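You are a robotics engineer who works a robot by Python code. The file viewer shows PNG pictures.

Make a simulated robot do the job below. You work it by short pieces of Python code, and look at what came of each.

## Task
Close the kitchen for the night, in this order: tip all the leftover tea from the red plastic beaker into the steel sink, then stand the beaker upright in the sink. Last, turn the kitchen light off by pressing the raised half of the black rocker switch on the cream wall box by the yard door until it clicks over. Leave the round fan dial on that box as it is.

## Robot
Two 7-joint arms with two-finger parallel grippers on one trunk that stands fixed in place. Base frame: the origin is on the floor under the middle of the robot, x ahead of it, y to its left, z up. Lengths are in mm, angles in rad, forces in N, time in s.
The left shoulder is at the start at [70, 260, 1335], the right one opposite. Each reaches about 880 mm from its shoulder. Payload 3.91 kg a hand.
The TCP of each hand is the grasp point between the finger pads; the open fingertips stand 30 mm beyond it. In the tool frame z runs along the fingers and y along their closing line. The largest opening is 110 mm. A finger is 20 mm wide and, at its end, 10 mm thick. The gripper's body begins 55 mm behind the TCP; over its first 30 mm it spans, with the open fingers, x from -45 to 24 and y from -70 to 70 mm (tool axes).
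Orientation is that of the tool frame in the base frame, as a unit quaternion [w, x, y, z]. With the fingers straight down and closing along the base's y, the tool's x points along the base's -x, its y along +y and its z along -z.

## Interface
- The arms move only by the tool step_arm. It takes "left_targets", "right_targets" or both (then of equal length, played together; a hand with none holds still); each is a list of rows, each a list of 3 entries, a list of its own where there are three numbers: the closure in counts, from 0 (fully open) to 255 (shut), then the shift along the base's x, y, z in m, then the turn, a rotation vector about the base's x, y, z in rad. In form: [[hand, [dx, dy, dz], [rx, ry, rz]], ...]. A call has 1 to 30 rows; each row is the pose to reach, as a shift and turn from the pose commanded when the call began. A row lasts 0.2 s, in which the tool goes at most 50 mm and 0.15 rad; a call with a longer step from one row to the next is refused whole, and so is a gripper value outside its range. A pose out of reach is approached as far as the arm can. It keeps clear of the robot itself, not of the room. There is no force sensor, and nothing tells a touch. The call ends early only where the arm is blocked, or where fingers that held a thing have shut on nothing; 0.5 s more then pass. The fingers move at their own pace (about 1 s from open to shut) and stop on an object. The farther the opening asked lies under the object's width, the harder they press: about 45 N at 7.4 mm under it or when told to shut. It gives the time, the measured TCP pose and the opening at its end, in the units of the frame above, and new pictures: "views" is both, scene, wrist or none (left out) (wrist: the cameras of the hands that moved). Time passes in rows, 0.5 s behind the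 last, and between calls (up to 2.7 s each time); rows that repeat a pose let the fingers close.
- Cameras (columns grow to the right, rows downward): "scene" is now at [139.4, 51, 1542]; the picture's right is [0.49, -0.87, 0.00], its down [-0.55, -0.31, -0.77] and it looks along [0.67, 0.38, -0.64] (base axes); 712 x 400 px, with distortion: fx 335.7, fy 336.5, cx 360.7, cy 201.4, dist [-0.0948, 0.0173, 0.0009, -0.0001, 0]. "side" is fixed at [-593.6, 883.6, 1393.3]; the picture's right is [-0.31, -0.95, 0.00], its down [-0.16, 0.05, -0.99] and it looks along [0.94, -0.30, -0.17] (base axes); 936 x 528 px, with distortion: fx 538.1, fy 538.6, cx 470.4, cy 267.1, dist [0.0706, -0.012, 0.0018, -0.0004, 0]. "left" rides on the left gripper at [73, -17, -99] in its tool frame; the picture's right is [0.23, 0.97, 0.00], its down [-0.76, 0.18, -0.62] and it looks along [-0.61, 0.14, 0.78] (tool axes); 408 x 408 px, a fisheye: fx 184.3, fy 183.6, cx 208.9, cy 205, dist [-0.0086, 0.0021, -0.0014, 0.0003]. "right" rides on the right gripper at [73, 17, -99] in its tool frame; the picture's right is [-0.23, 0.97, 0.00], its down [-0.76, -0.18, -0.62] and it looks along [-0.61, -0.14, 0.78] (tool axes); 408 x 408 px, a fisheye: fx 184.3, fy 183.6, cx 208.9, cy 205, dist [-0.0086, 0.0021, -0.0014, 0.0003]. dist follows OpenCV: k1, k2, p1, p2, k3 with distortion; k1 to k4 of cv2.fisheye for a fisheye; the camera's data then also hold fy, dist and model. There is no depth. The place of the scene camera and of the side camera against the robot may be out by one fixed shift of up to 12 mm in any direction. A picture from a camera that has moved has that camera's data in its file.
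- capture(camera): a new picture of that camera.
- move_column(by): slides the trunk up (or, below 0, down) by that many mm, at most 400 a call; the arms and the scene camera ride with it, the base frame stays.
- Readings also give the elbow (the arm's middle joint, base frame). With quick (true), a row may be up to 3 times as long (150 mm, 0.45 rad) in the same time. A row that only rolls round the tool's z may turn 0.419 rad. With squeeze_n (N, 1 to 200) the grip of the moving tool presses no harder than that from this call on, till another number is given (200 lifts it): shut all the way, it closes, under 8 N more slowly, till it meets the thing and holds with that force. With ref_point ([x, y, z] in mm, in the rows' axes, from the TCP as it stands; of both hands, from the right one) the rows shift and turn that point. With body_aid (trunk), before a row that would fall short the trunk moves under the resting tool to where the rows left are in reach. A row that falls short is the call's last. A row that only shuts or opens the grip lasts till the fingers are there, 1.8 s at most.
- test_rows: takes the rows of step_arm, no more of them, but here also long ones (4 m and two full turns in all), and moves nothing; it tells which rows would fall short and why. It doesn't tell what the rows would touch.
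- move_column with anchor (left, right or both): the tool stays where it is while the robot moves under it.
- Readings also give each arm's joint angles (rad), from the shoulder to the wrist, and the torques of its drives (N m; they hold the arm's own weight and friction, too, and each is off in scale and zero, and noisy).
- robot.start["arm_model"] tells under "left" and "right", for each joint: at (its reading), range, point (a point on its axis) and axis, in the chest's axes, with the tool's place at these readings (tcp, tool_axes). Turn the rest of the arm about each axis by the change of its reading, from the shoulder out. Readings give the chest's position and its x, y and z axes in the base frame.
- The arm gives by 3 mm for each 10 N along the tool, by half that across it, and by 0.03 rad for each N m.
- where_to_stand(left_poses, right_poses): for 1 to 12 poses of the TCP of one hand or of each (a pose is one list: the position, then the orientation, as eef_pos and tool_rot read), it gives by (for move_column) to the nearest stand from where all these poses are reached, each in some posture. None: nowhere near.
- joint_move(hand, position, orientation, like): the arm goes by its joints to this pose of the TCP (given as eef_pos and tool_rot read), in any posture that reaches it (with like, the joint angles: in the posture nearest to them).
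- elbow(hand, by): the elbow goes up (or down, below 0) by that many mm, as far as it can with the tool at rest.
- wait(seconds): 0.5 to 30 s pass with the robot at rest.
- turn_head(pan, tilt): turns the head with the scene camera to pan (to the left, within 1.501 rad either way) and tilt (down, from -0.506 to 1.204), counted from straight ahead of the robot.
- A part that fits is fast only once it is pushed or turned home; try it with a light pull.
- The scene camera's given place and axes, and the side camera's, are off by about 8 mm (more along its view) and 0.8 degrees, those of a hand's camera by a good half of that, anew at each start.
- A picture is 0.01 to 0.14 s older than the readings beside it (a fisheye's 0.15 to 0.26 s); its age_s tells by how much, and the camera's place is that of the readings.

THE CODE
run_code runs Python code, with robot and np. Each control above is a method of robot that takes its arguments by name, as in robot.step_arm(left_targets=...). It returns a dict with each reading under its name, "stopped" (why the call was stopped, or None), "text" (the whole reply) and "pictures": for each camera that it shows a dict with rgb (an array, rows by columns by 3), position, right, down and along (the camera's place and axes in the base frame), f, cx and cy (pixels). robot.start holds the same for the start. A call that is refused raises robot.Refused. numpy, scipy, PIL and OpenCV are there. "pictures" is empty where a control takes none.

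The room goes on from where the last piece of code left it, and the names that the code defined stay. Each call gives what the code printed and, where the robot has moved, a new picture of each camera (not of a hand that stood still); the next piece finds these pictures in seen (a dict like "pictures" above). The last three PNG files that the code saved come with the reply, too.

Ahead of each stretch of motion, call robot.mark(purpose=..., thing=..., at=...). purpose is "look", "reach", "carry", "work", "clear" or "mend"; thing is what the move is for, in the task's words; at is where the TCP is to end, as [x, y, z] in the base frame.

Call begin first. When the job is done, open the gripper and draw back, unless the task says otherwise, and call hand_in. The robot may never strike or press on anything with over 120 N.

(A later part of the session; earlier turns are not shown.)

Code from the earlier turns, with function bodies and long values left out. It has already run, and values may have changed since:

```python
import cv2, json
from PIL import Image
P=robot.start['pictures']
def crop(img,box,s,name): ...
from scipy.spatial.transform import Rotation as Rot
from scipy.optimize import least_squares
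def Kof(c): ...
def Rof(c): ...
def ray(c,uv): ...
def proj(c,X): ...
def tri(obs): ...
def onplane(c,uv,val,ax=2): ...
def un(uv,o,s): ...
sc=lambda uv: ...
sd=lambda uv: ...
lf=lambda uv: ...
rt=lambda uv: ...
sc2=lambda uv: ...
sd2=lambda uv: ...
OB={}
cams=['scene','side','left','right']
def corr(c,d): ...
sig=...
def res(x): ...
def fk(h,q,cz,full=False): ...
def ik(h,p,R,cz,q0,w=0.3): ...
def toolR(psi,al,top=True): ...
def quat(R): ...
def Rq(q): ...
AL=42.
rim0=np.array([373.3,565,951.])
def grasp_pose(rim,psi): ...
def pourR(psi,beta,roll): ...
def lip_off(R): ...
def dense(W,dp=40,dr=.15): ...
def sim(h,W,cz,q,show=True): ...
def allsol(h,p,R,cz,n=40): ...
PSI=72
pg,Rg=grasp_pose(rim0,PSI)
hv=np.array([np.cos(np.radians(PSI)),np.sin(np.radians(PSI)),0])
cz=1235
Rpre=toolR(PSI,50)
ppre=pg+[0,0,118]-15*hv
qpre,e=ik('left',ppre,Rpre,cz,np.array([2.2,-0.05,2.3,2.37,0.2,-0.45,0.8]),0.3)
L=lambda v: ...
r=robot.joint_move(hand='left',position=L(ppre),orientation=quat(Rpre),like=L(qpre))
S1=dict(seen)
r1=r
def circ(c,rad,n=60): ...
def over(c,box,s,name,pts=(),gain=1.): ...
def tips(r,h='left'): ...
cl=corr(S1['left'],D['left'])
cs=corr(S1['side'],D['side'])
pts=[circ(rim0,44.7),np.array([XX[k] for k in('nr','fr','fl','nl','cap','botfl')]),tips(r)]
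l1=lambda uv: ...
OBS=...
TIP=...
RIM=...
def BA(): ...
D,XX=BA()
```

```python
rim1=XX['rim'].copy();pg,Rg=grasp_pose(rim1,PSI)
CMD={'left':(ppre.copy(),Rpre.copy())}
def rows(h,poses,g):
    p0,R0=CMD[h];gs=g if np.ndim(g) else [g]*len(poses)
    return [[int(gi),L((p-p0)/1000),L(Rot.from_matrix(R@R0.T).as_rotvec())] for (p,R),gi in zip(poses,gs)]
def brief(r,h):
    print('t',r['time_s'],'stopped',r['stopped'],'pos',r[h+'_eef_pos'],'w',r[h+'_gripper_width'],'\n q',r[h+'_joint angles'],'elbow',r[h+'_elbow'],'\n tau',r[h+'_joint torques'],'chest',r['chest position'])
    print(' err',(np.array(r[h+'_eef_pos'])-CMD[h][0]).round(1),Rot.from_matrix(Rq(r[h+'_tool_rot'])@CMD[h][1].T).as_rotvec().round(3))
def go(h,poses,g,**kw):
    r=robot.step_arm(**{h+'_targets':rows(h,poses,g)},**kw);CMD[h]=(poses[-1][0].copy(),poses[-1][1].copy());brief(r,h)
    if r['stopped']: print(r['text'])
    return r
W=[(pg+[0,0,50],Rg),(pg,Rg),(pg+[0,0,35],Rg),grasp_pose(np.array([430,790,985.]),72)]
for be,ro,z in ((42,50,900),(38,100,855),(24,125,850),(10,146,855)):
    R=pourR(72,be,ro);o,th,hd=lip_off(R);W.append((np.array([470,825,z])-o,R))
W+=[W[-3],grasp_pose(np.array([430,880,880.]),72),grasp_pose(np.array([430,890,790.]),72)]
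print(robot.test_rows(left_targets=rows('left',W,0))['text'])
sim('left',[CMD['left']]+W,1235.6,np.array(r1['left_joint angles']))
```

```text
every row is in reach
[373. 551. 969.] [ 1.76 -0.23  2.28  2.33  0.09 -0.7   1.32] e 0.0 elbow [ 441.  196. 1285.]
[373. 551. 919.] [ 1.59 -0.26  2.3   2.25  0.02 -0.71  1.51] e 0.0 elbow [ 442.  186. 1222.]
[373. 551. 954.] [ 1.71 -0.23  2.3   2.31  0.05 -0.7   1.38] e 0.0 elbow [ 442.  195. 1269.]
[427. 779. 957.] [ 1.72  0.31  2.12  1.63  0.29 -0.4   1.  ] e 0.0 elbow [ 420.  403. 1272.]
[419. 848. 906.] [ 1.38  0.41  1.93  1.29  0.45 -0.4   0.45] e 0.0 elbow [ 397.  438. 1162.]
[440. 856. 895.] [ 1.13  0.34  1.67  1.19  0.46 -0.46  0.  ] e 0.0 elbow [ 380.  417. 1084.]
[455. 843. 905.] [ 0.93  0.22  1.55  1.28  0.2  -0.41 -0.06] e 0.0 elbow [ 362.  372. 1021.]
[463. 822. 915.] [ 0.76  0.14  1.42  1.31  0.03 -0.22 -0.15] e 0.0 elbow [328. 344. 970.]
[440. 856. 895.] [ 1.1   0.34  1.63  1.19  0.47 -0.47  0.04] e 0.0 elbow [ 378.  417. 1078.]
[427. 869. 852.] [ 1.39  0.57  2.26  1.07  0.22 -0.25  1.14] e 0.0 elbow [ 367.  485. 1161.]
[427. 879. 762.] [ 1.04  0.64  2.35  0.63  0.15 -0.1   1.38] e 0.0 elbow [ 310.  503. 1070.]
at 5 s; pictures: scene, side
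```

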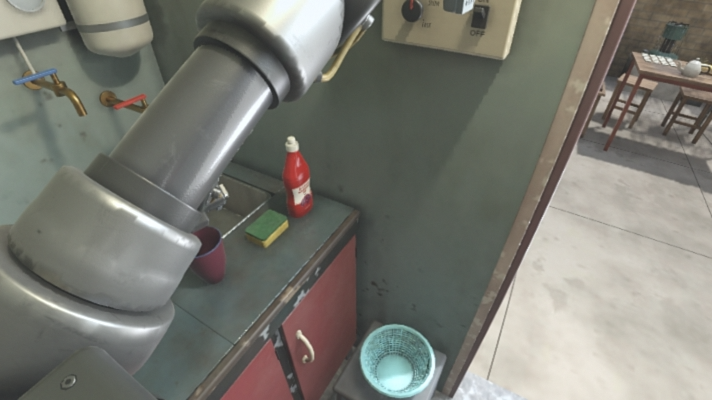

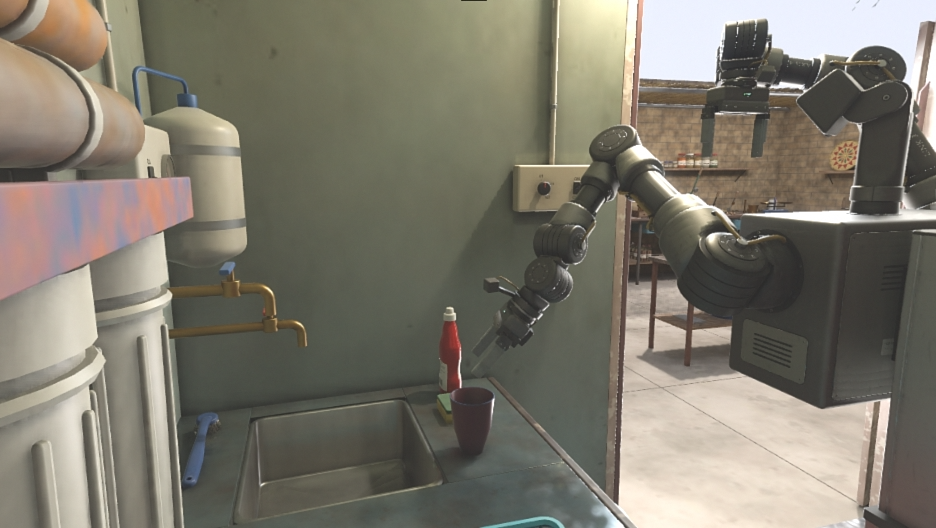

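```python
robot.mark(purpose='reach',thing='red plastic beaker',at=L(pg))
poses=[]
for a,b in ((.12,.25),(.33,.6),(.56,.88),(.77,1),(.92,1),(1,1)):
    p=ppre+(pg-ppre)*[b,b,a];poses.append((p,toolR(PSI,50+(AL-50)*b)))
r2=go('left',poses,0,views='both')
print(r2['pictures'].keys())
cl=corr(r2['pictures']['left'],D['left']);cs=corr(robot.capture(camera='side')['pictures']['side'],D['side'])
pts=[circ(rim1,45),tips(r2)]
over(cl,(40,20,370,300),3,'a.png',pts,1.4)
over(cs,(420,290,620,480),5,'b.png',pts,1.4)
```

```text
t 6.8 stopped None pos [371.9, 550.4, 919.5] w 109.8 
 q [1.597, -0.251, 2.299, 2.257, 0.023, -0.712, 1.496] elbow [442.0, 187.9, 1224.9] 
 tau [20.14, -1.03, -7.03, 3.1, -1.46, -0.03, -0.01] chest [-0.5, -0.7, 1235.5]
 err [-1.5 -0.5  0.1] [-0.004  0.001  0.002]
dict_keys(['scene', 'left'])
at 7 s; pictures: scene, left, side, a.png, b.png
```

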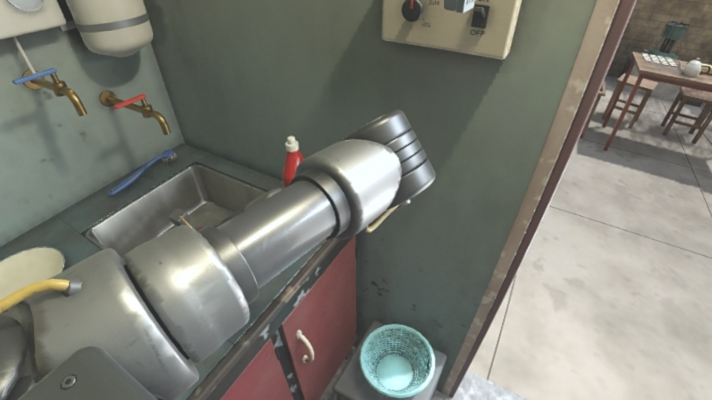

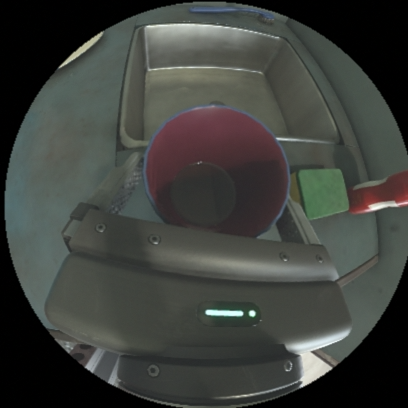

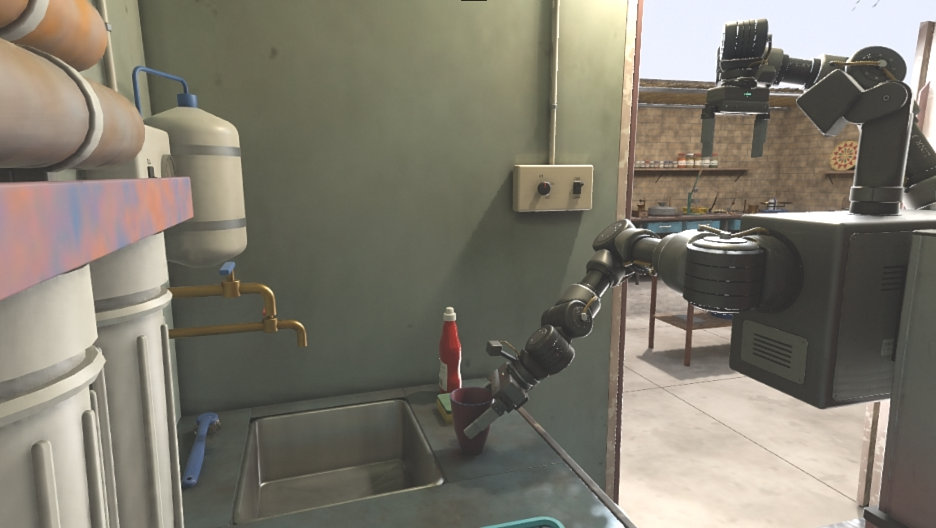

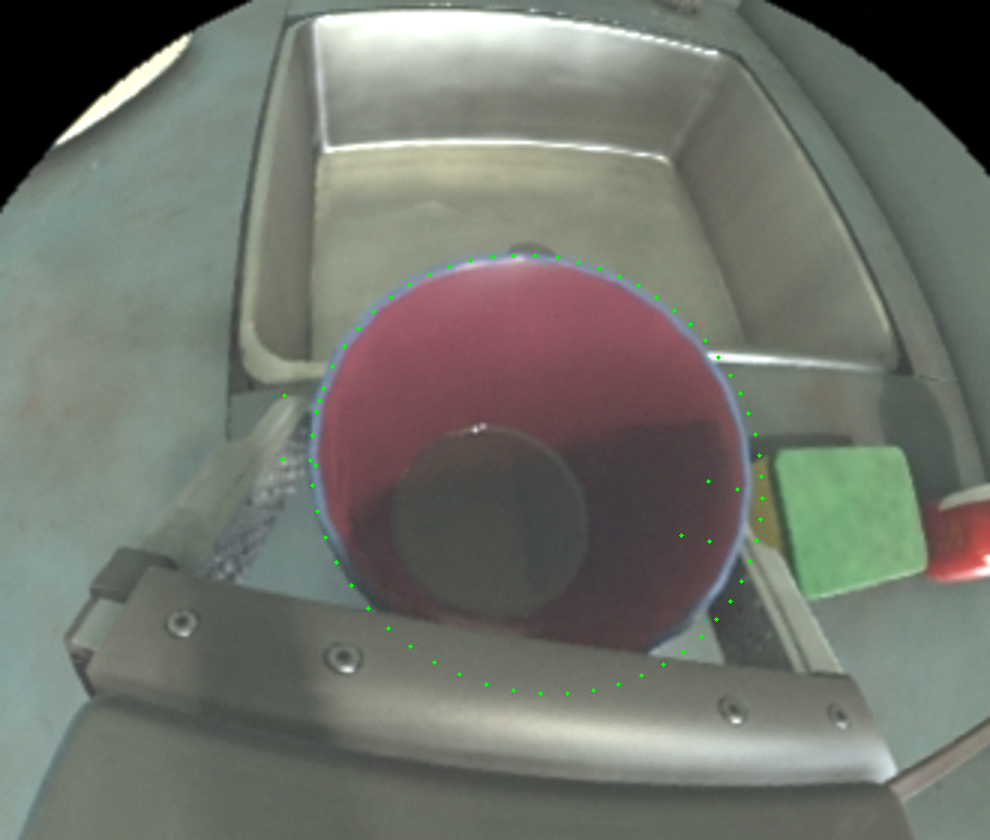

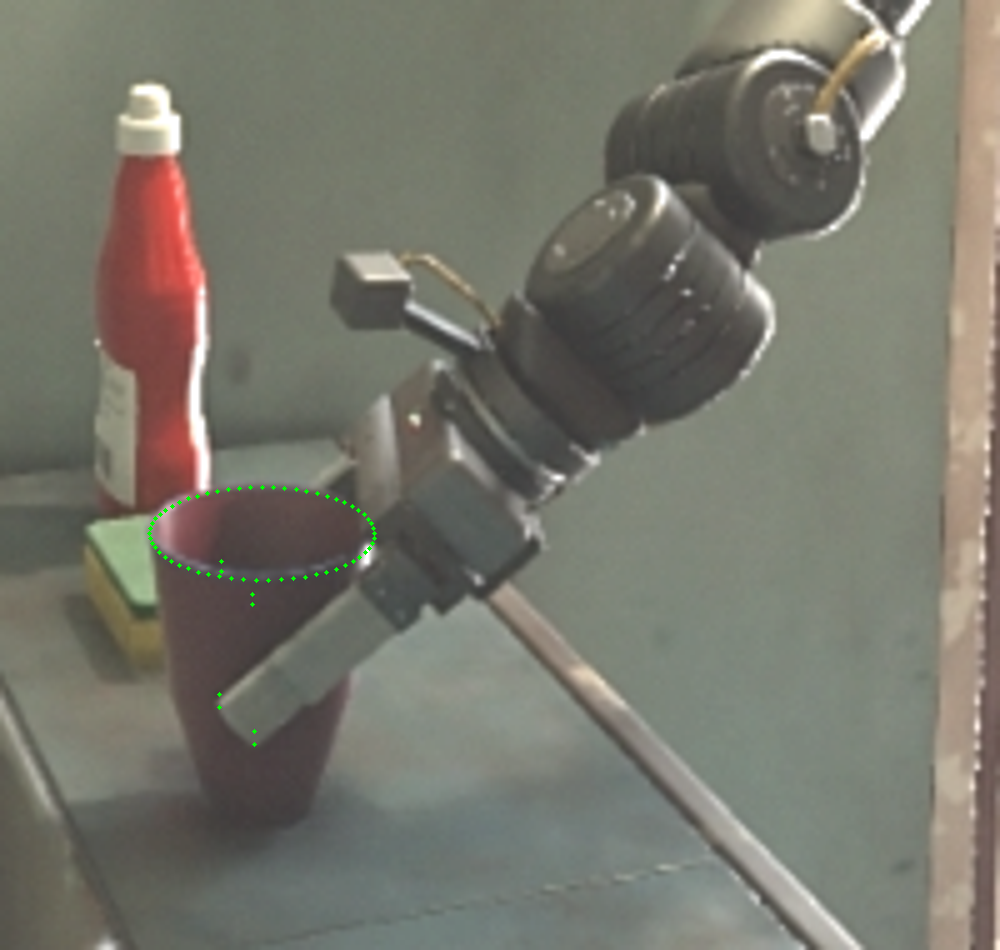

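```python
S2=dict(seen)
r3=go('left',[(pg,Rg)],255,squeeze_n=22,views='wrist')
cl=corr(r3['pictures']['left'],D['left']);cs=corr(robot.capture(camera='side')['pictures']['side'],D['side'])
pts=[circ(rim1,45),tips(r3)]
over(cl,(110,80,330,260),5,'a.png',pts,1.4)
over(cs,(420,290,620,480),5,'b.png',pts,1.4)
```

```text
t 8.7 stopped None pos [372.8, 550.6, 918.9] w 81.1 
 q [1.595, -0.255, 2.297, 2.257, 0.021, -0.714, 1.501] elbow [442.5, 188.4, 1222.0] 
 tau [19.39, -0.34, -7.12, 2.83, -1.18, 0.11, -0.1] chest [-0.6, -1.0, 1235.5]
 err [-0.6 -0.3 -0.5] [-0.002 -0.001 -0.001]
at 9 s; pictures: scene, left, side, a.png, b.png
```

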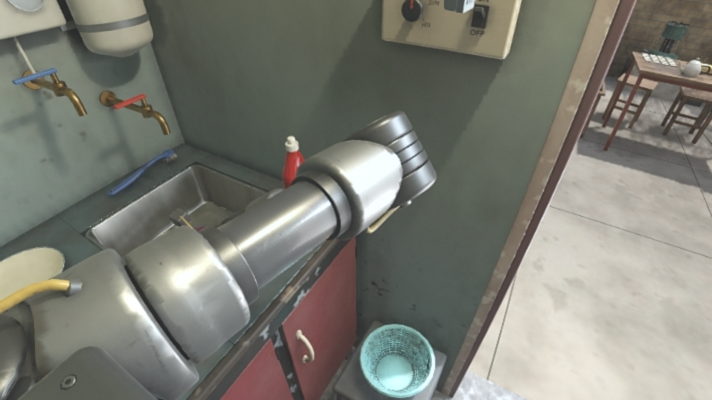

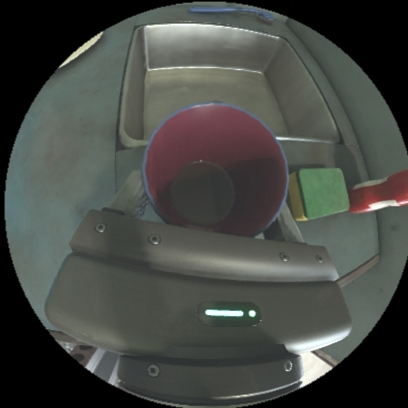

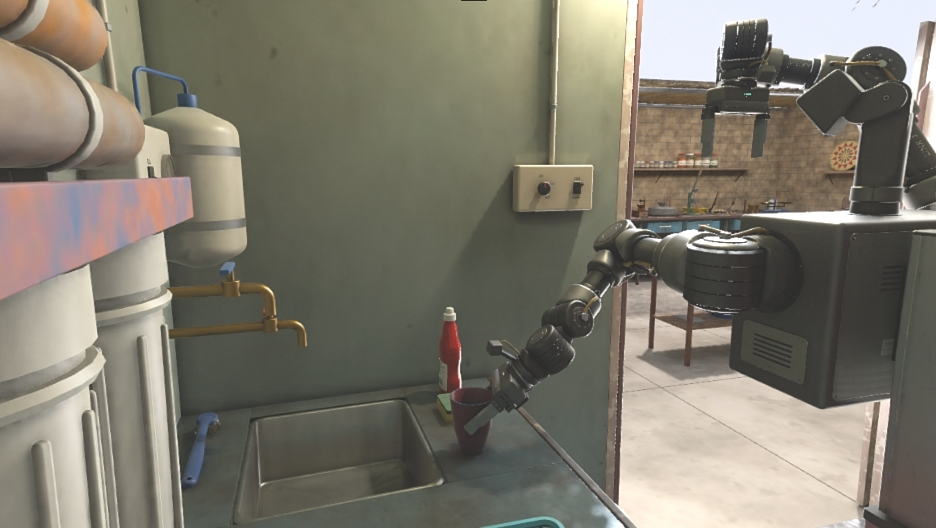

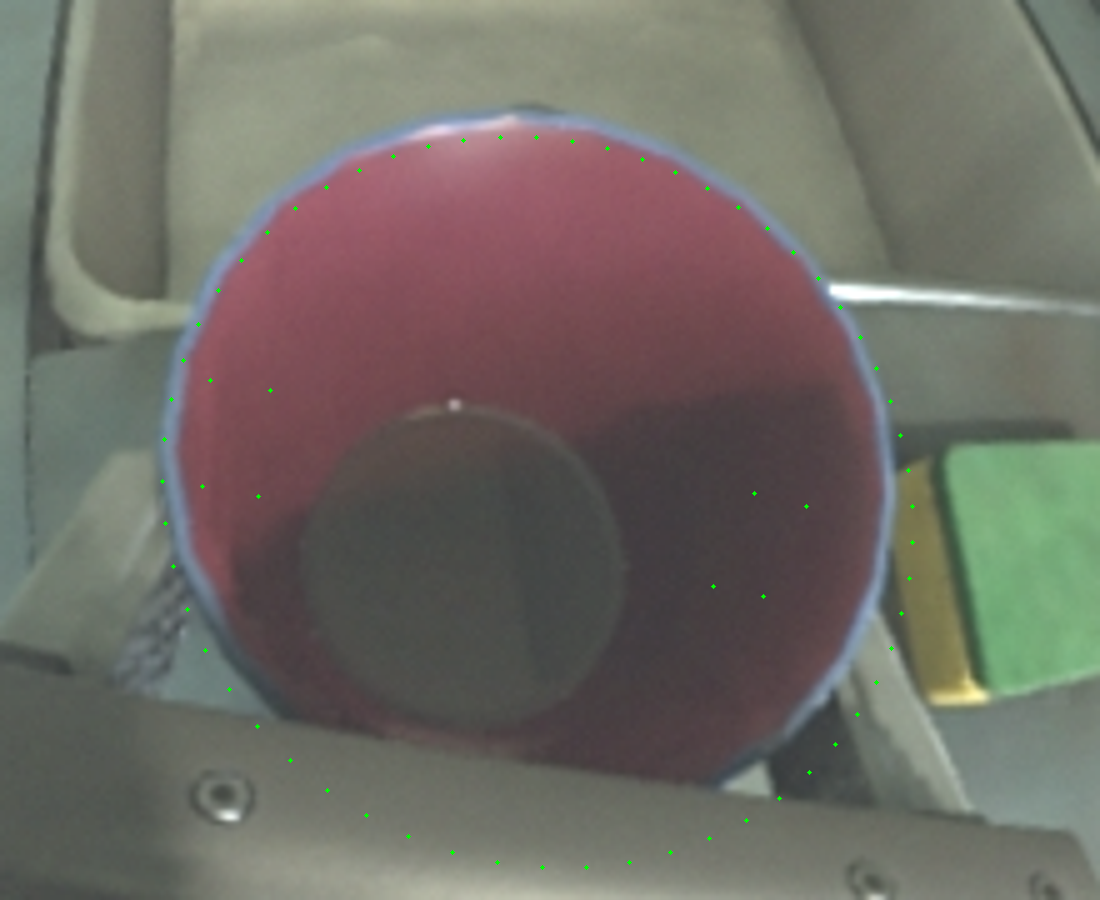

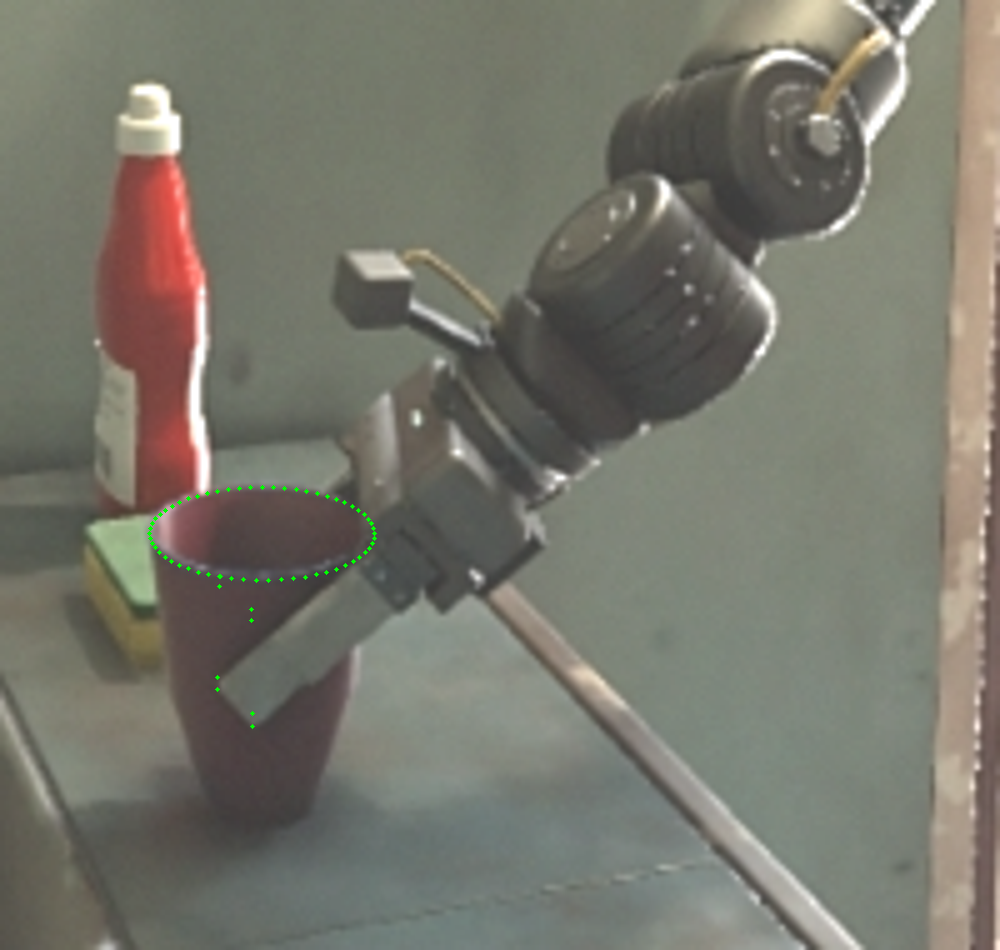

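```python
S3=dict(seen)
def handpts(w=81,cup=True):
    Pn=[(x,y,z,0) for x in(-47,0,26) for y in(-72,0,72) for z in(-55,-80,-105)]
    Pn+=[(0,0,z,46) for z in(-110,-130,-150)]+[(0,0,-190,66),(82,-19,-110,24)]
    Pn+=[(x,sy*(w/2+t),z,0) for x in(-10,10) for sy in(-1,1) for t,z in((10,30),(16,0),(22,-50))]
    Pn=np.array(Pn,float);return Pn
def envdist(X):
    x,y,z=X;ins=min(x-293,668-x,y-648,986-y)
    d=(np.hypot(ins,z-833) if z>833 else min(ins,z-680)) if ins>0 else z-833
    def seg(a,b):a,b=np.array(a,float),np.array(b,float);t=np.clip((X-a)@(b-a)/((b-a)@(b-a)),0,1);return np.linalg.norm(X-a-t*(b-a))
    return d,min(seg((561,878,1027),(561,878,1080)),seg((561,878,1075),(561,1140,1075)),seg((411,929,1134),(411,929,1190)))-12
def clear(poses,w=81):
    H=handpts(w);return np.array([np.min([np.array(envdist(p+R@h[:3]))-h[3] for h in H],0) for p,R in poses]).round().T
pov=np.array([450,830,940.])
n=13;poses=[]
for i in range(1,n+1):
    t=i/n;u=np.clip((t-.1)/.9,0,1);u=u*u*(3-2*u);v=np.clip(t/.3,0,1);v=v*v*(3-2*v);w_=np.clip((t-.6)/.4,0,1);w_=w_*w_*(3-2*w_)
    p=pg+(pov-pg)*[u,u,0]+[0,0,38*v+(pov[2]-pg[2]-38)*w_];poses.append((p,Rg))
print(clear(poses))
robot.mark(purpose='carry',thing='red plastic beaker',at=L(pov))
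r4=go('left',poses,255,views='wrist')
def cup(r):
    p=np.array(r['left_eef_pos']);R=Rq(r['left_tool_rot']);T=R@Rg.T
    return [(circ(rim1,44.5)-pg)@T.T+p,(circ(rim1-[0,0,116],21,24)-pg)@T.T+p]
cl=corr(r4['pictures']['left'],D['left']);cs=corr(robot.capture(camera='side')['pictures']['side'],D['side'])
over(cl,(110,80,330,260),5,'a.png',cup(r4),1.4)
over(cs,(230,290,500,528),4,'b.png',cup(r4),1.4)
```

```text
[[ 65.  79.  92.  97.  97.  97. 103. 121. 125. 128. 129. 128. 127.]
 [348. 341. 324. 301. 273. 241. 208. 175. 147. 126. 113. 102.  97.]]
t 11.8 stopped None pos [450.1, 829.7, 940.6] w 80.3 
 q [1.614, 0.412, 2.091, 1.349, 0.326, -0.274, 1.087] elbow [407.2, 436.0, 1234.0] 
 tau [20.73, -1.75, -8.61, -1.12, -1.65, -0.57, -0.04] chest [0.3, -0.1, 1234.6]
 err [ 0.1 -0.3  0.6] [-0. -0.  0.]
at 12 s; pictures: scene, left, side, a.png, b.png
```

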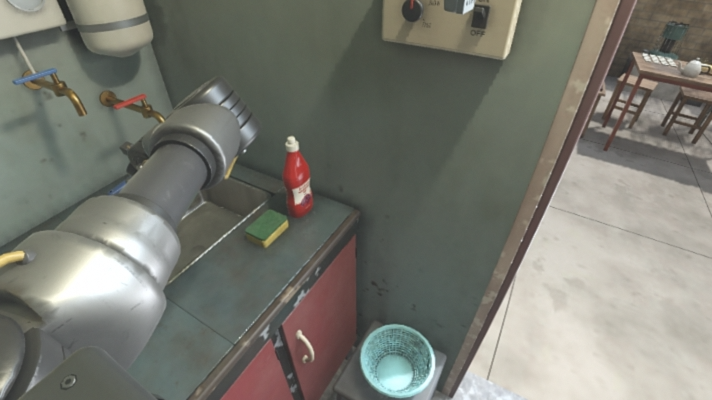

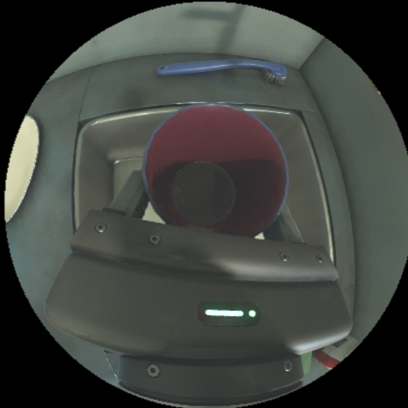

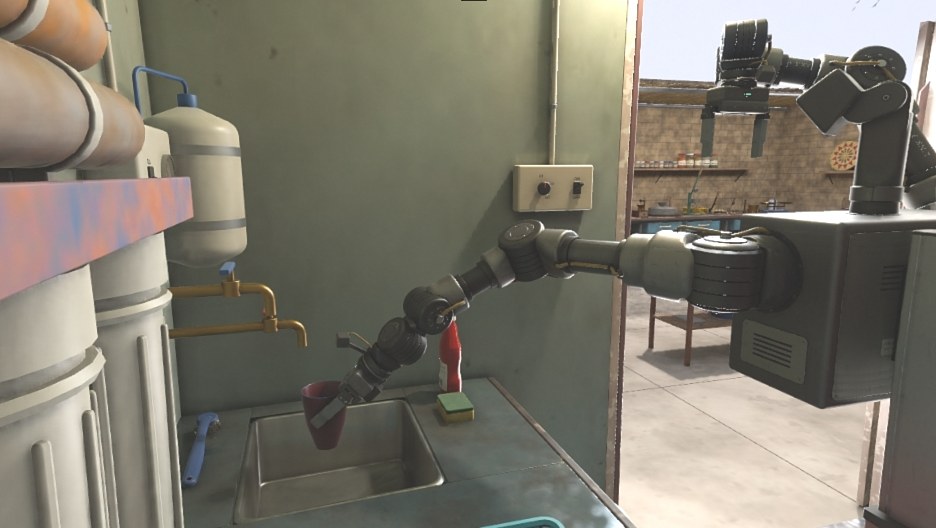

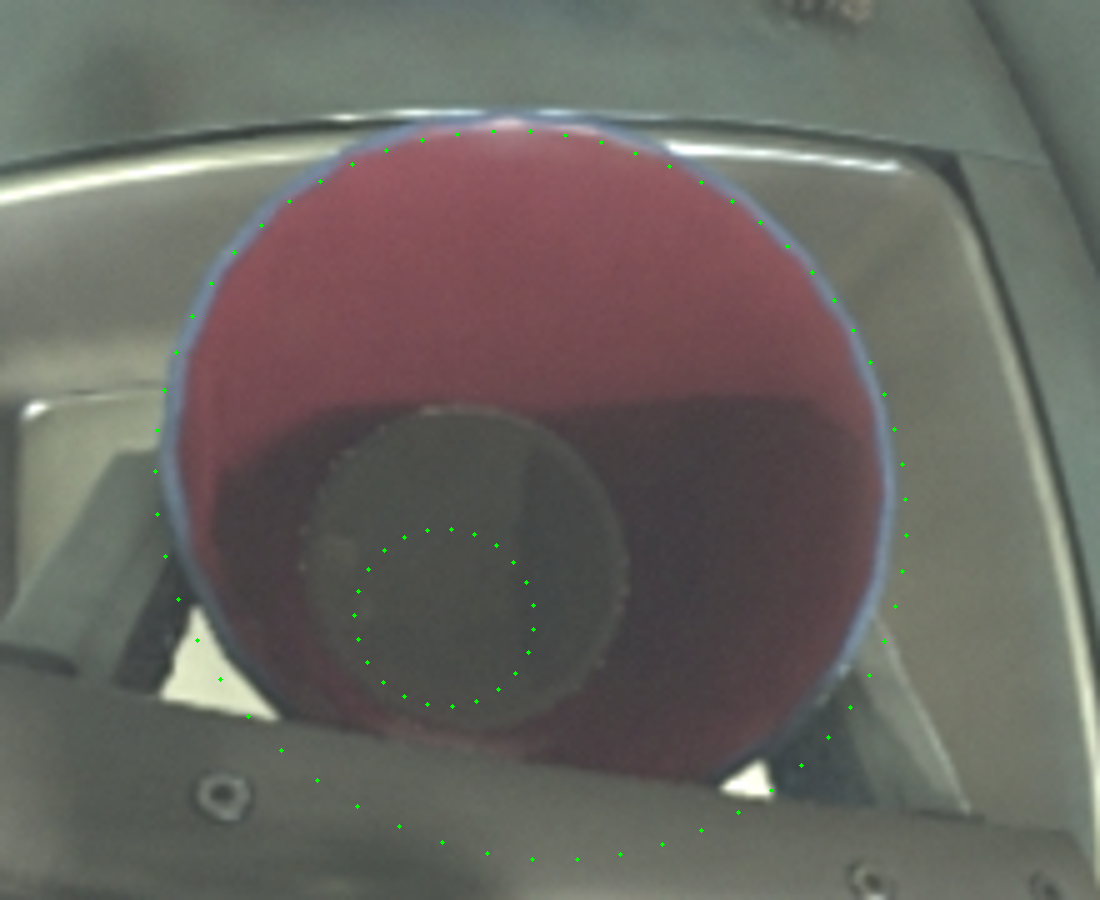

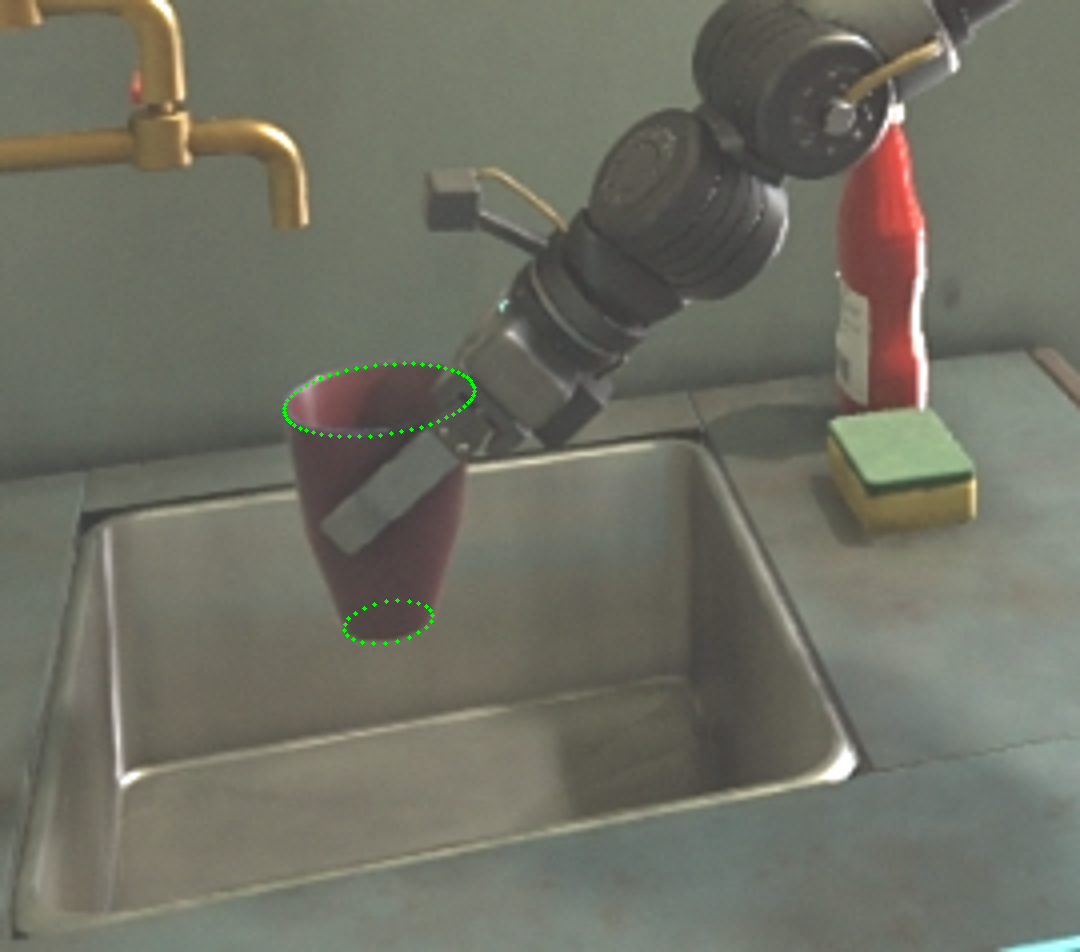

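```python
S4=dict(seen)
from scipy.interpolate import PchipInterpolator as PC
fb=PC([0,75,100,125,145],[42,42,37,24,11]);fz=PC([0,75,100,125,145],[940,880,878,892,912]);fy=PC([0,75,145],[830,848,848]);fx=PC([0,75,145],[450,445,458])
def pourpose(ro): return np.array([fx(ro),fy(ro),fz(ro)],float),pourR(PSI,float(fb(ro)),ro)
ros=np.cumsum([4,7,8.3,8.3,8.3,8.3,8.3,8,7,6,5,4.5,4.5,4.5,4.5,4.5,4.5,4.5,4.5,4.5,4.5,4.5,4.5,4.5,4.5,3.5,1.5]);print(ros[-1],len(ros))
poses=[pourpose(x) for x in ros];cl_=clear(poses);q=np.array(r4['left_joint angles']);prev=CMD['left']
for i,(p,R) in enumerate(poses):
    q,e=ik('left',p,R,1235,q,1.);o,th,hd=lip_off(R);pt=fk('left',q,1235,True)[2]
    st=np.linalg.norm(Rot.from_matrix(R@prev[1].T).as_rotvec());prev=(p,R)
    if i%2==0: print(round(th),'lip',(p+o).round(),'clr',cl_[:,i],'step',round(st,3),q.round(2),'elb',pt[3].round(),'j5',pt[4].round())
print(robot.test_rows(left_targets=rows('left',poses,255))['text'])
```

```text
146.5 27
3 lip [496. 827. 960.] clr [125. 100.] step 0.07 [ 1.58  0.41  2.08  1.34  0.34 -0.28  1.05] elb [ 406.  436. 1225.] j5 [ 409.  645. 1119.]
14 lip [498. 826. 932.] clr [113.  96.] step 0.145 [ 1.48  0.4   2.02  1.28  0.38 -0.31  0.89] elb [ 405.  434. 1192.] j5 [ 409.  648. 1099.]
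26 lip [498. 824. 904.] clr [98. 83.] step 0.145 [ 1.37  0.39  1.94  1.23  0.42 -0.33  0.74] elb [ 400.  431. 1158.] j5 [ 410.  652. 1080.]
38 lip [496. 822. 880.] clr [91. 80.] step 0.145 [ 1.28  0.38  1.85  1.18  0.46 -0.36  0.58] elb [ 393.  429. 1129.] j5 [ 411.  653. 1065.]
49 lip [491. 820. 863.] clr [95. 87.] step 0.122 [ 1.2   0.37  1.76  1.15  0.5  -0.4   0.44] elb [ 386.  426. 1106.] j5 [ 413.  653. 1055.]
56 lip [487. 818. 854.] clr [96. 98.] step 0.087 [ 1.14  0.36  1.68  1.14  0.53 -0.43  0.35] elb [ 380.  422. 1088.] j5 [ 415.  651. 1050.]
63 lip [483. 817. 847.] clr [ 87. 101.] step 0.08 [ 1.09  0.34  1.62  1.15  0.51 -0.46  0.28] elb [ 375.  416. 1072.] j5 [ 415.  645. 1041.]
70 lip [479. 817. 840.] clr [80. 99.] step 0.082 [ 1.03  0.32  1.57  1.17  0.47 -0.48  0.23] elb [ 369.  408. 1054.] j5 [ 413.  637. 1028.]
77 lip [475. 819. 835.] clr [ 76. 100.] step 0.084 [ 0.97  0.29  1.52  1.18  0.42 -0.48  0.18] elb [ 361.  400. 1036.] j5 [ 411.  628. 1014.]
86 lip [471. 823. 835.] clr [ 77. 103.] step 0.09 [ 0.9   0.27  1.47  1.21  0.33 -0.47  0.15] elb [ 351.  390. 1015.] j5 [406. 617. 998.]
95 lip [468. 829. 837.] clr [ 76. 106.] step 0.092 [ 0.83  0.24  1.42  1.23  0.25 -0.43  0.12] elb [338. 382. 995.] j5 [399. 607. 982.]
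105 lip [466. 837. 841.] clr [ 66. 101.] step 0.092 [ 0.76  0.23  1.36  1.23  0.19 -0.36  0.09] elb [323. 377. 978.] j5 [393. 600. 967.]
114 lip [465. 846. 848.] clr [56. 94.] step 0.095 [ 0.7   0.23  1.3   1.23  0.14 -0.27  0.04] elb [308. 376. 963.] j5 [388. 596. 953.]
120 lip [465. 851. 854.] clr [50. 89.] step 0.032 [ 0.66  0.23  1.26  1.22  0.13 -0.21  0.01] elb [299. 377. 956.] j5 [385. 594. 946.]
every row is in reach
at 12 s; pictures: scene, side
```

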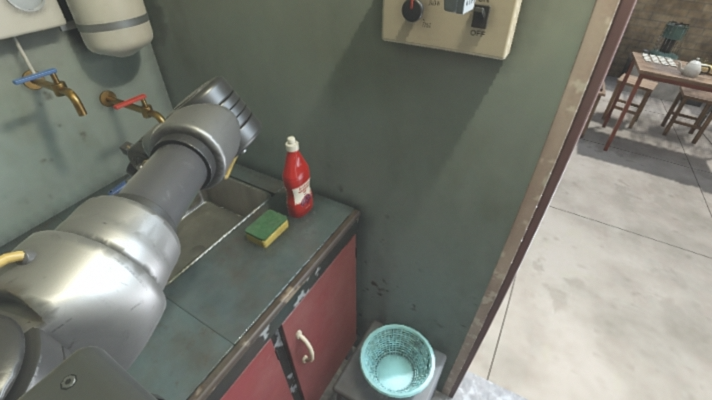

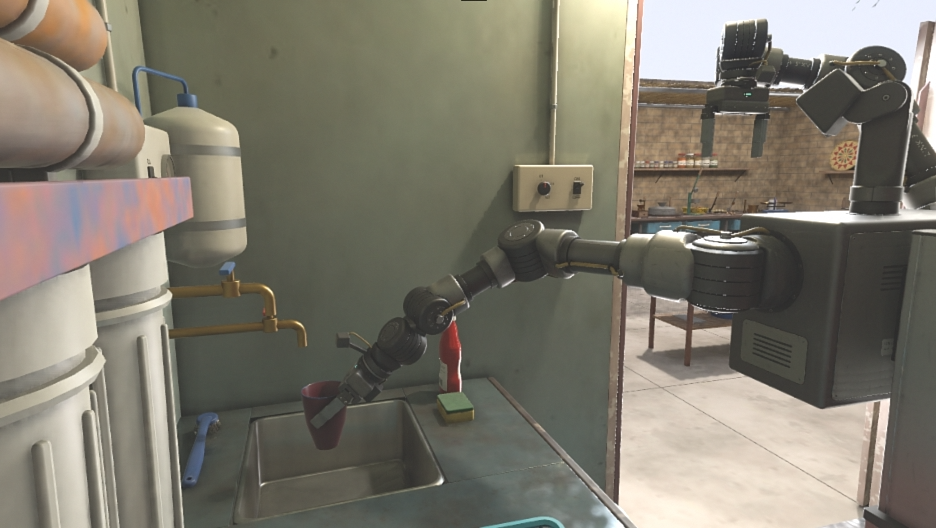

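```python
robot.mark(purpose='work',thing='leftover tea in the red plastic beaker',at=L(poses[-1][0]))
r5=go('left',poses,255,views='wrist')
c5=r5['pictures']['left']
cl=corr(c5,D['left']);cs=corr(robot.capture(camera='side')['pictures']['side'],D['side'])
over(cl,(60,30,380,290),3.5,'a.png',[],1.6)
over(cs,(230,290,620,528),3.5,'b.png',cup(r5),1.4)
```

```text
t 17.6 stopped None pos [458.5, 847.6, 912.2] w 80.2 
 q [0.719, 0.218, 1.372, 1.218, 0.049, -0.199, -0.086] elbow [314.5, 373.5, 967.7] 
 tau [17.2, 11.0, -6.55, 6.9, -1.41, 0.85, 0.03] chest [0.2, 0.0, 1234.6]
 err [ 0.  -0.4 -1.6] [ 0.003 -0.003 -0.003]
at 18 s; pictures: scene, left, side, a.png, b.png
```

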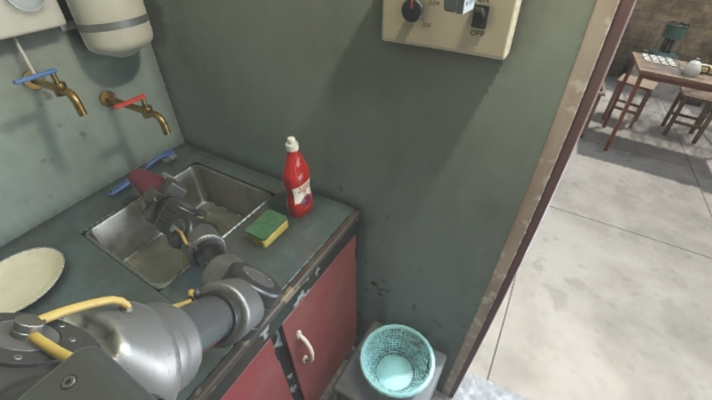

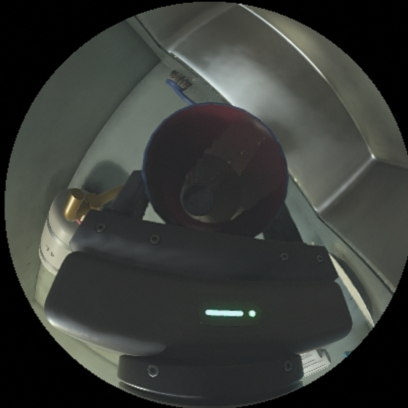

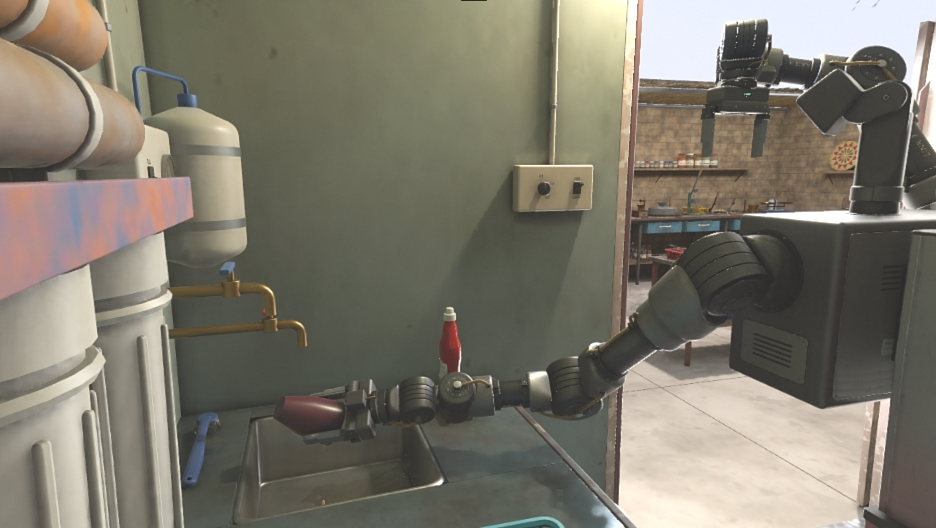

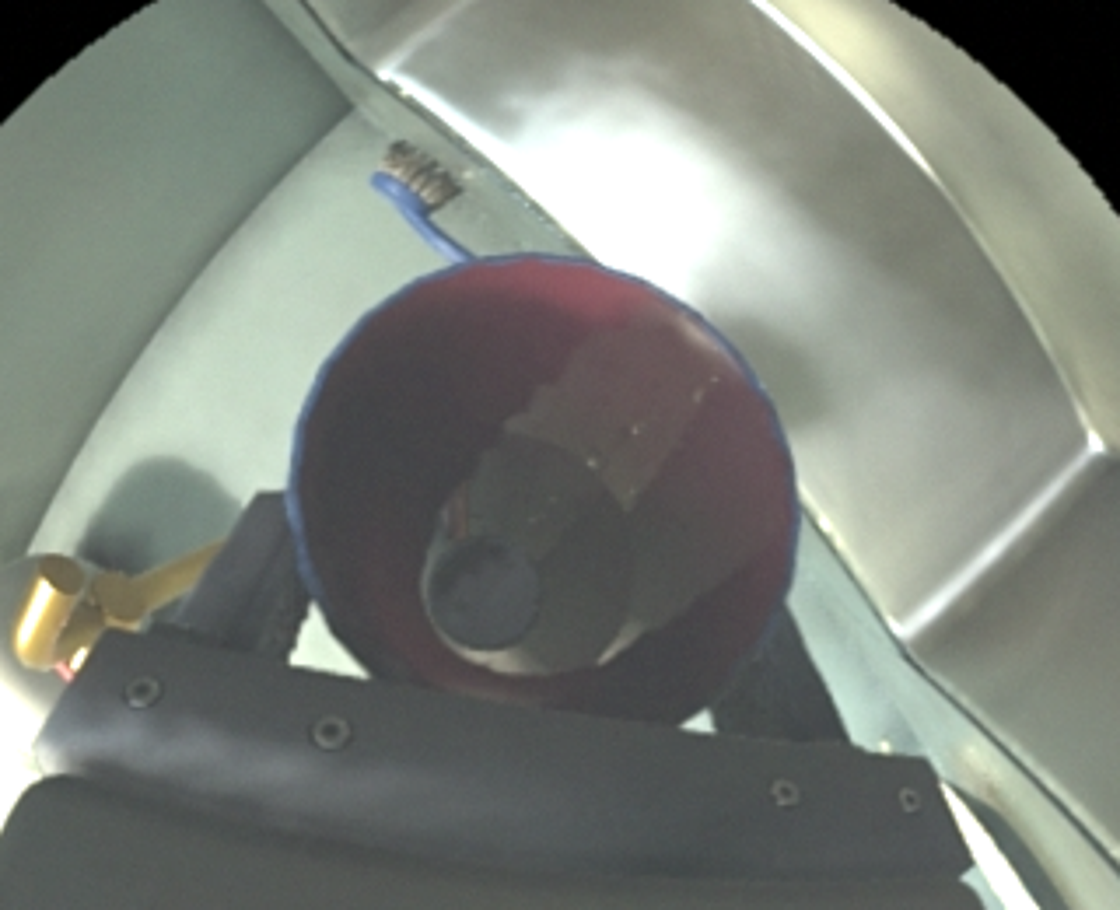

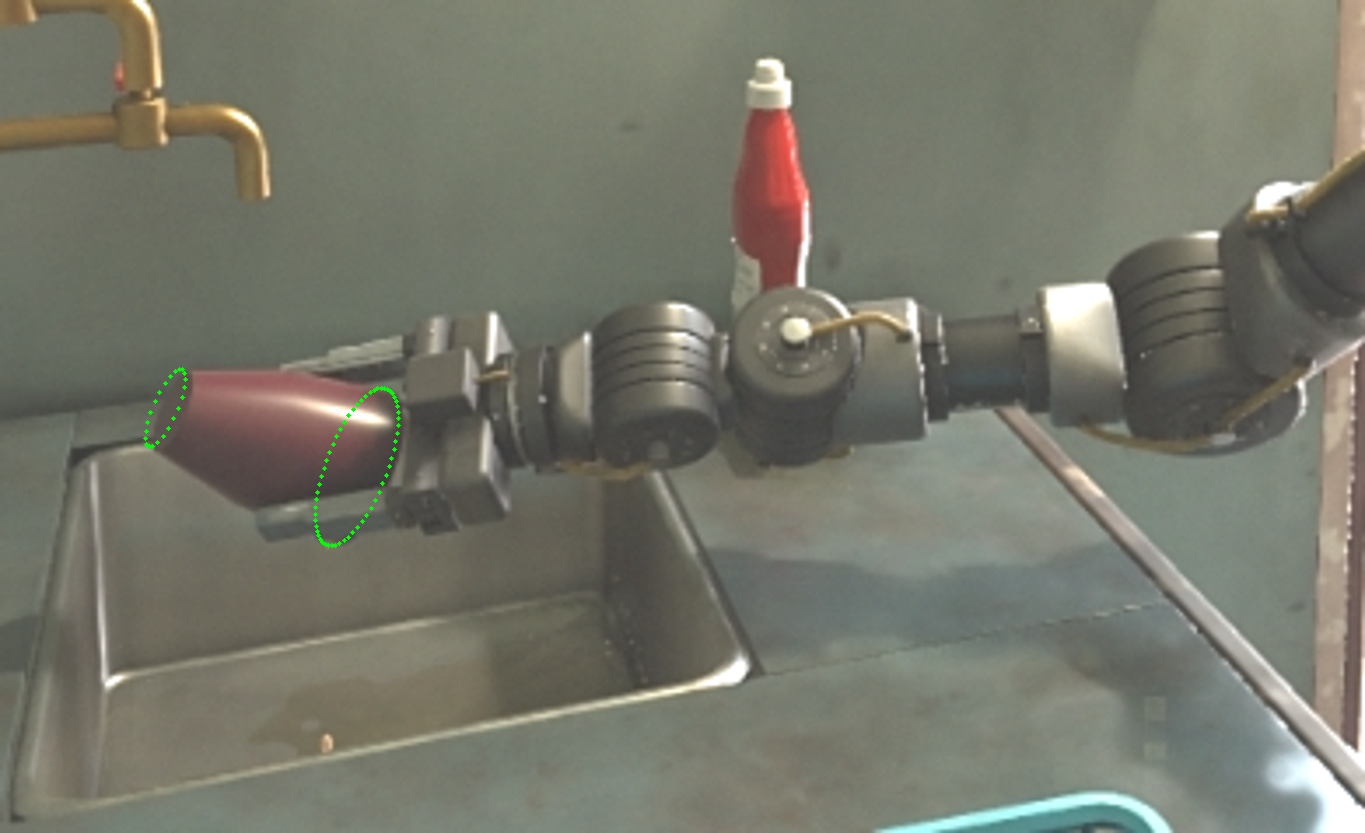

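```python
S5=dict(seen)
ra=robot.capture(camera='left');print(ra.get('time_s'));c5b=ra['pictures']['left'];s5b=robot.capture(camera='side')['pictures']['side'];h5b=robot.capture(camera='scene')['pictures']['scene']
over(c5b,(130,85,310,255),6,'a.png',[],2.5)
over(s5b,(230,350,620,528),3.5,'b.png',[],1.4)
over(h5b,(60,140,330,330),5,'c.png',[],1.4)
```

```text
None
at 18 s; pictures: a.png, b.png, c.png
```

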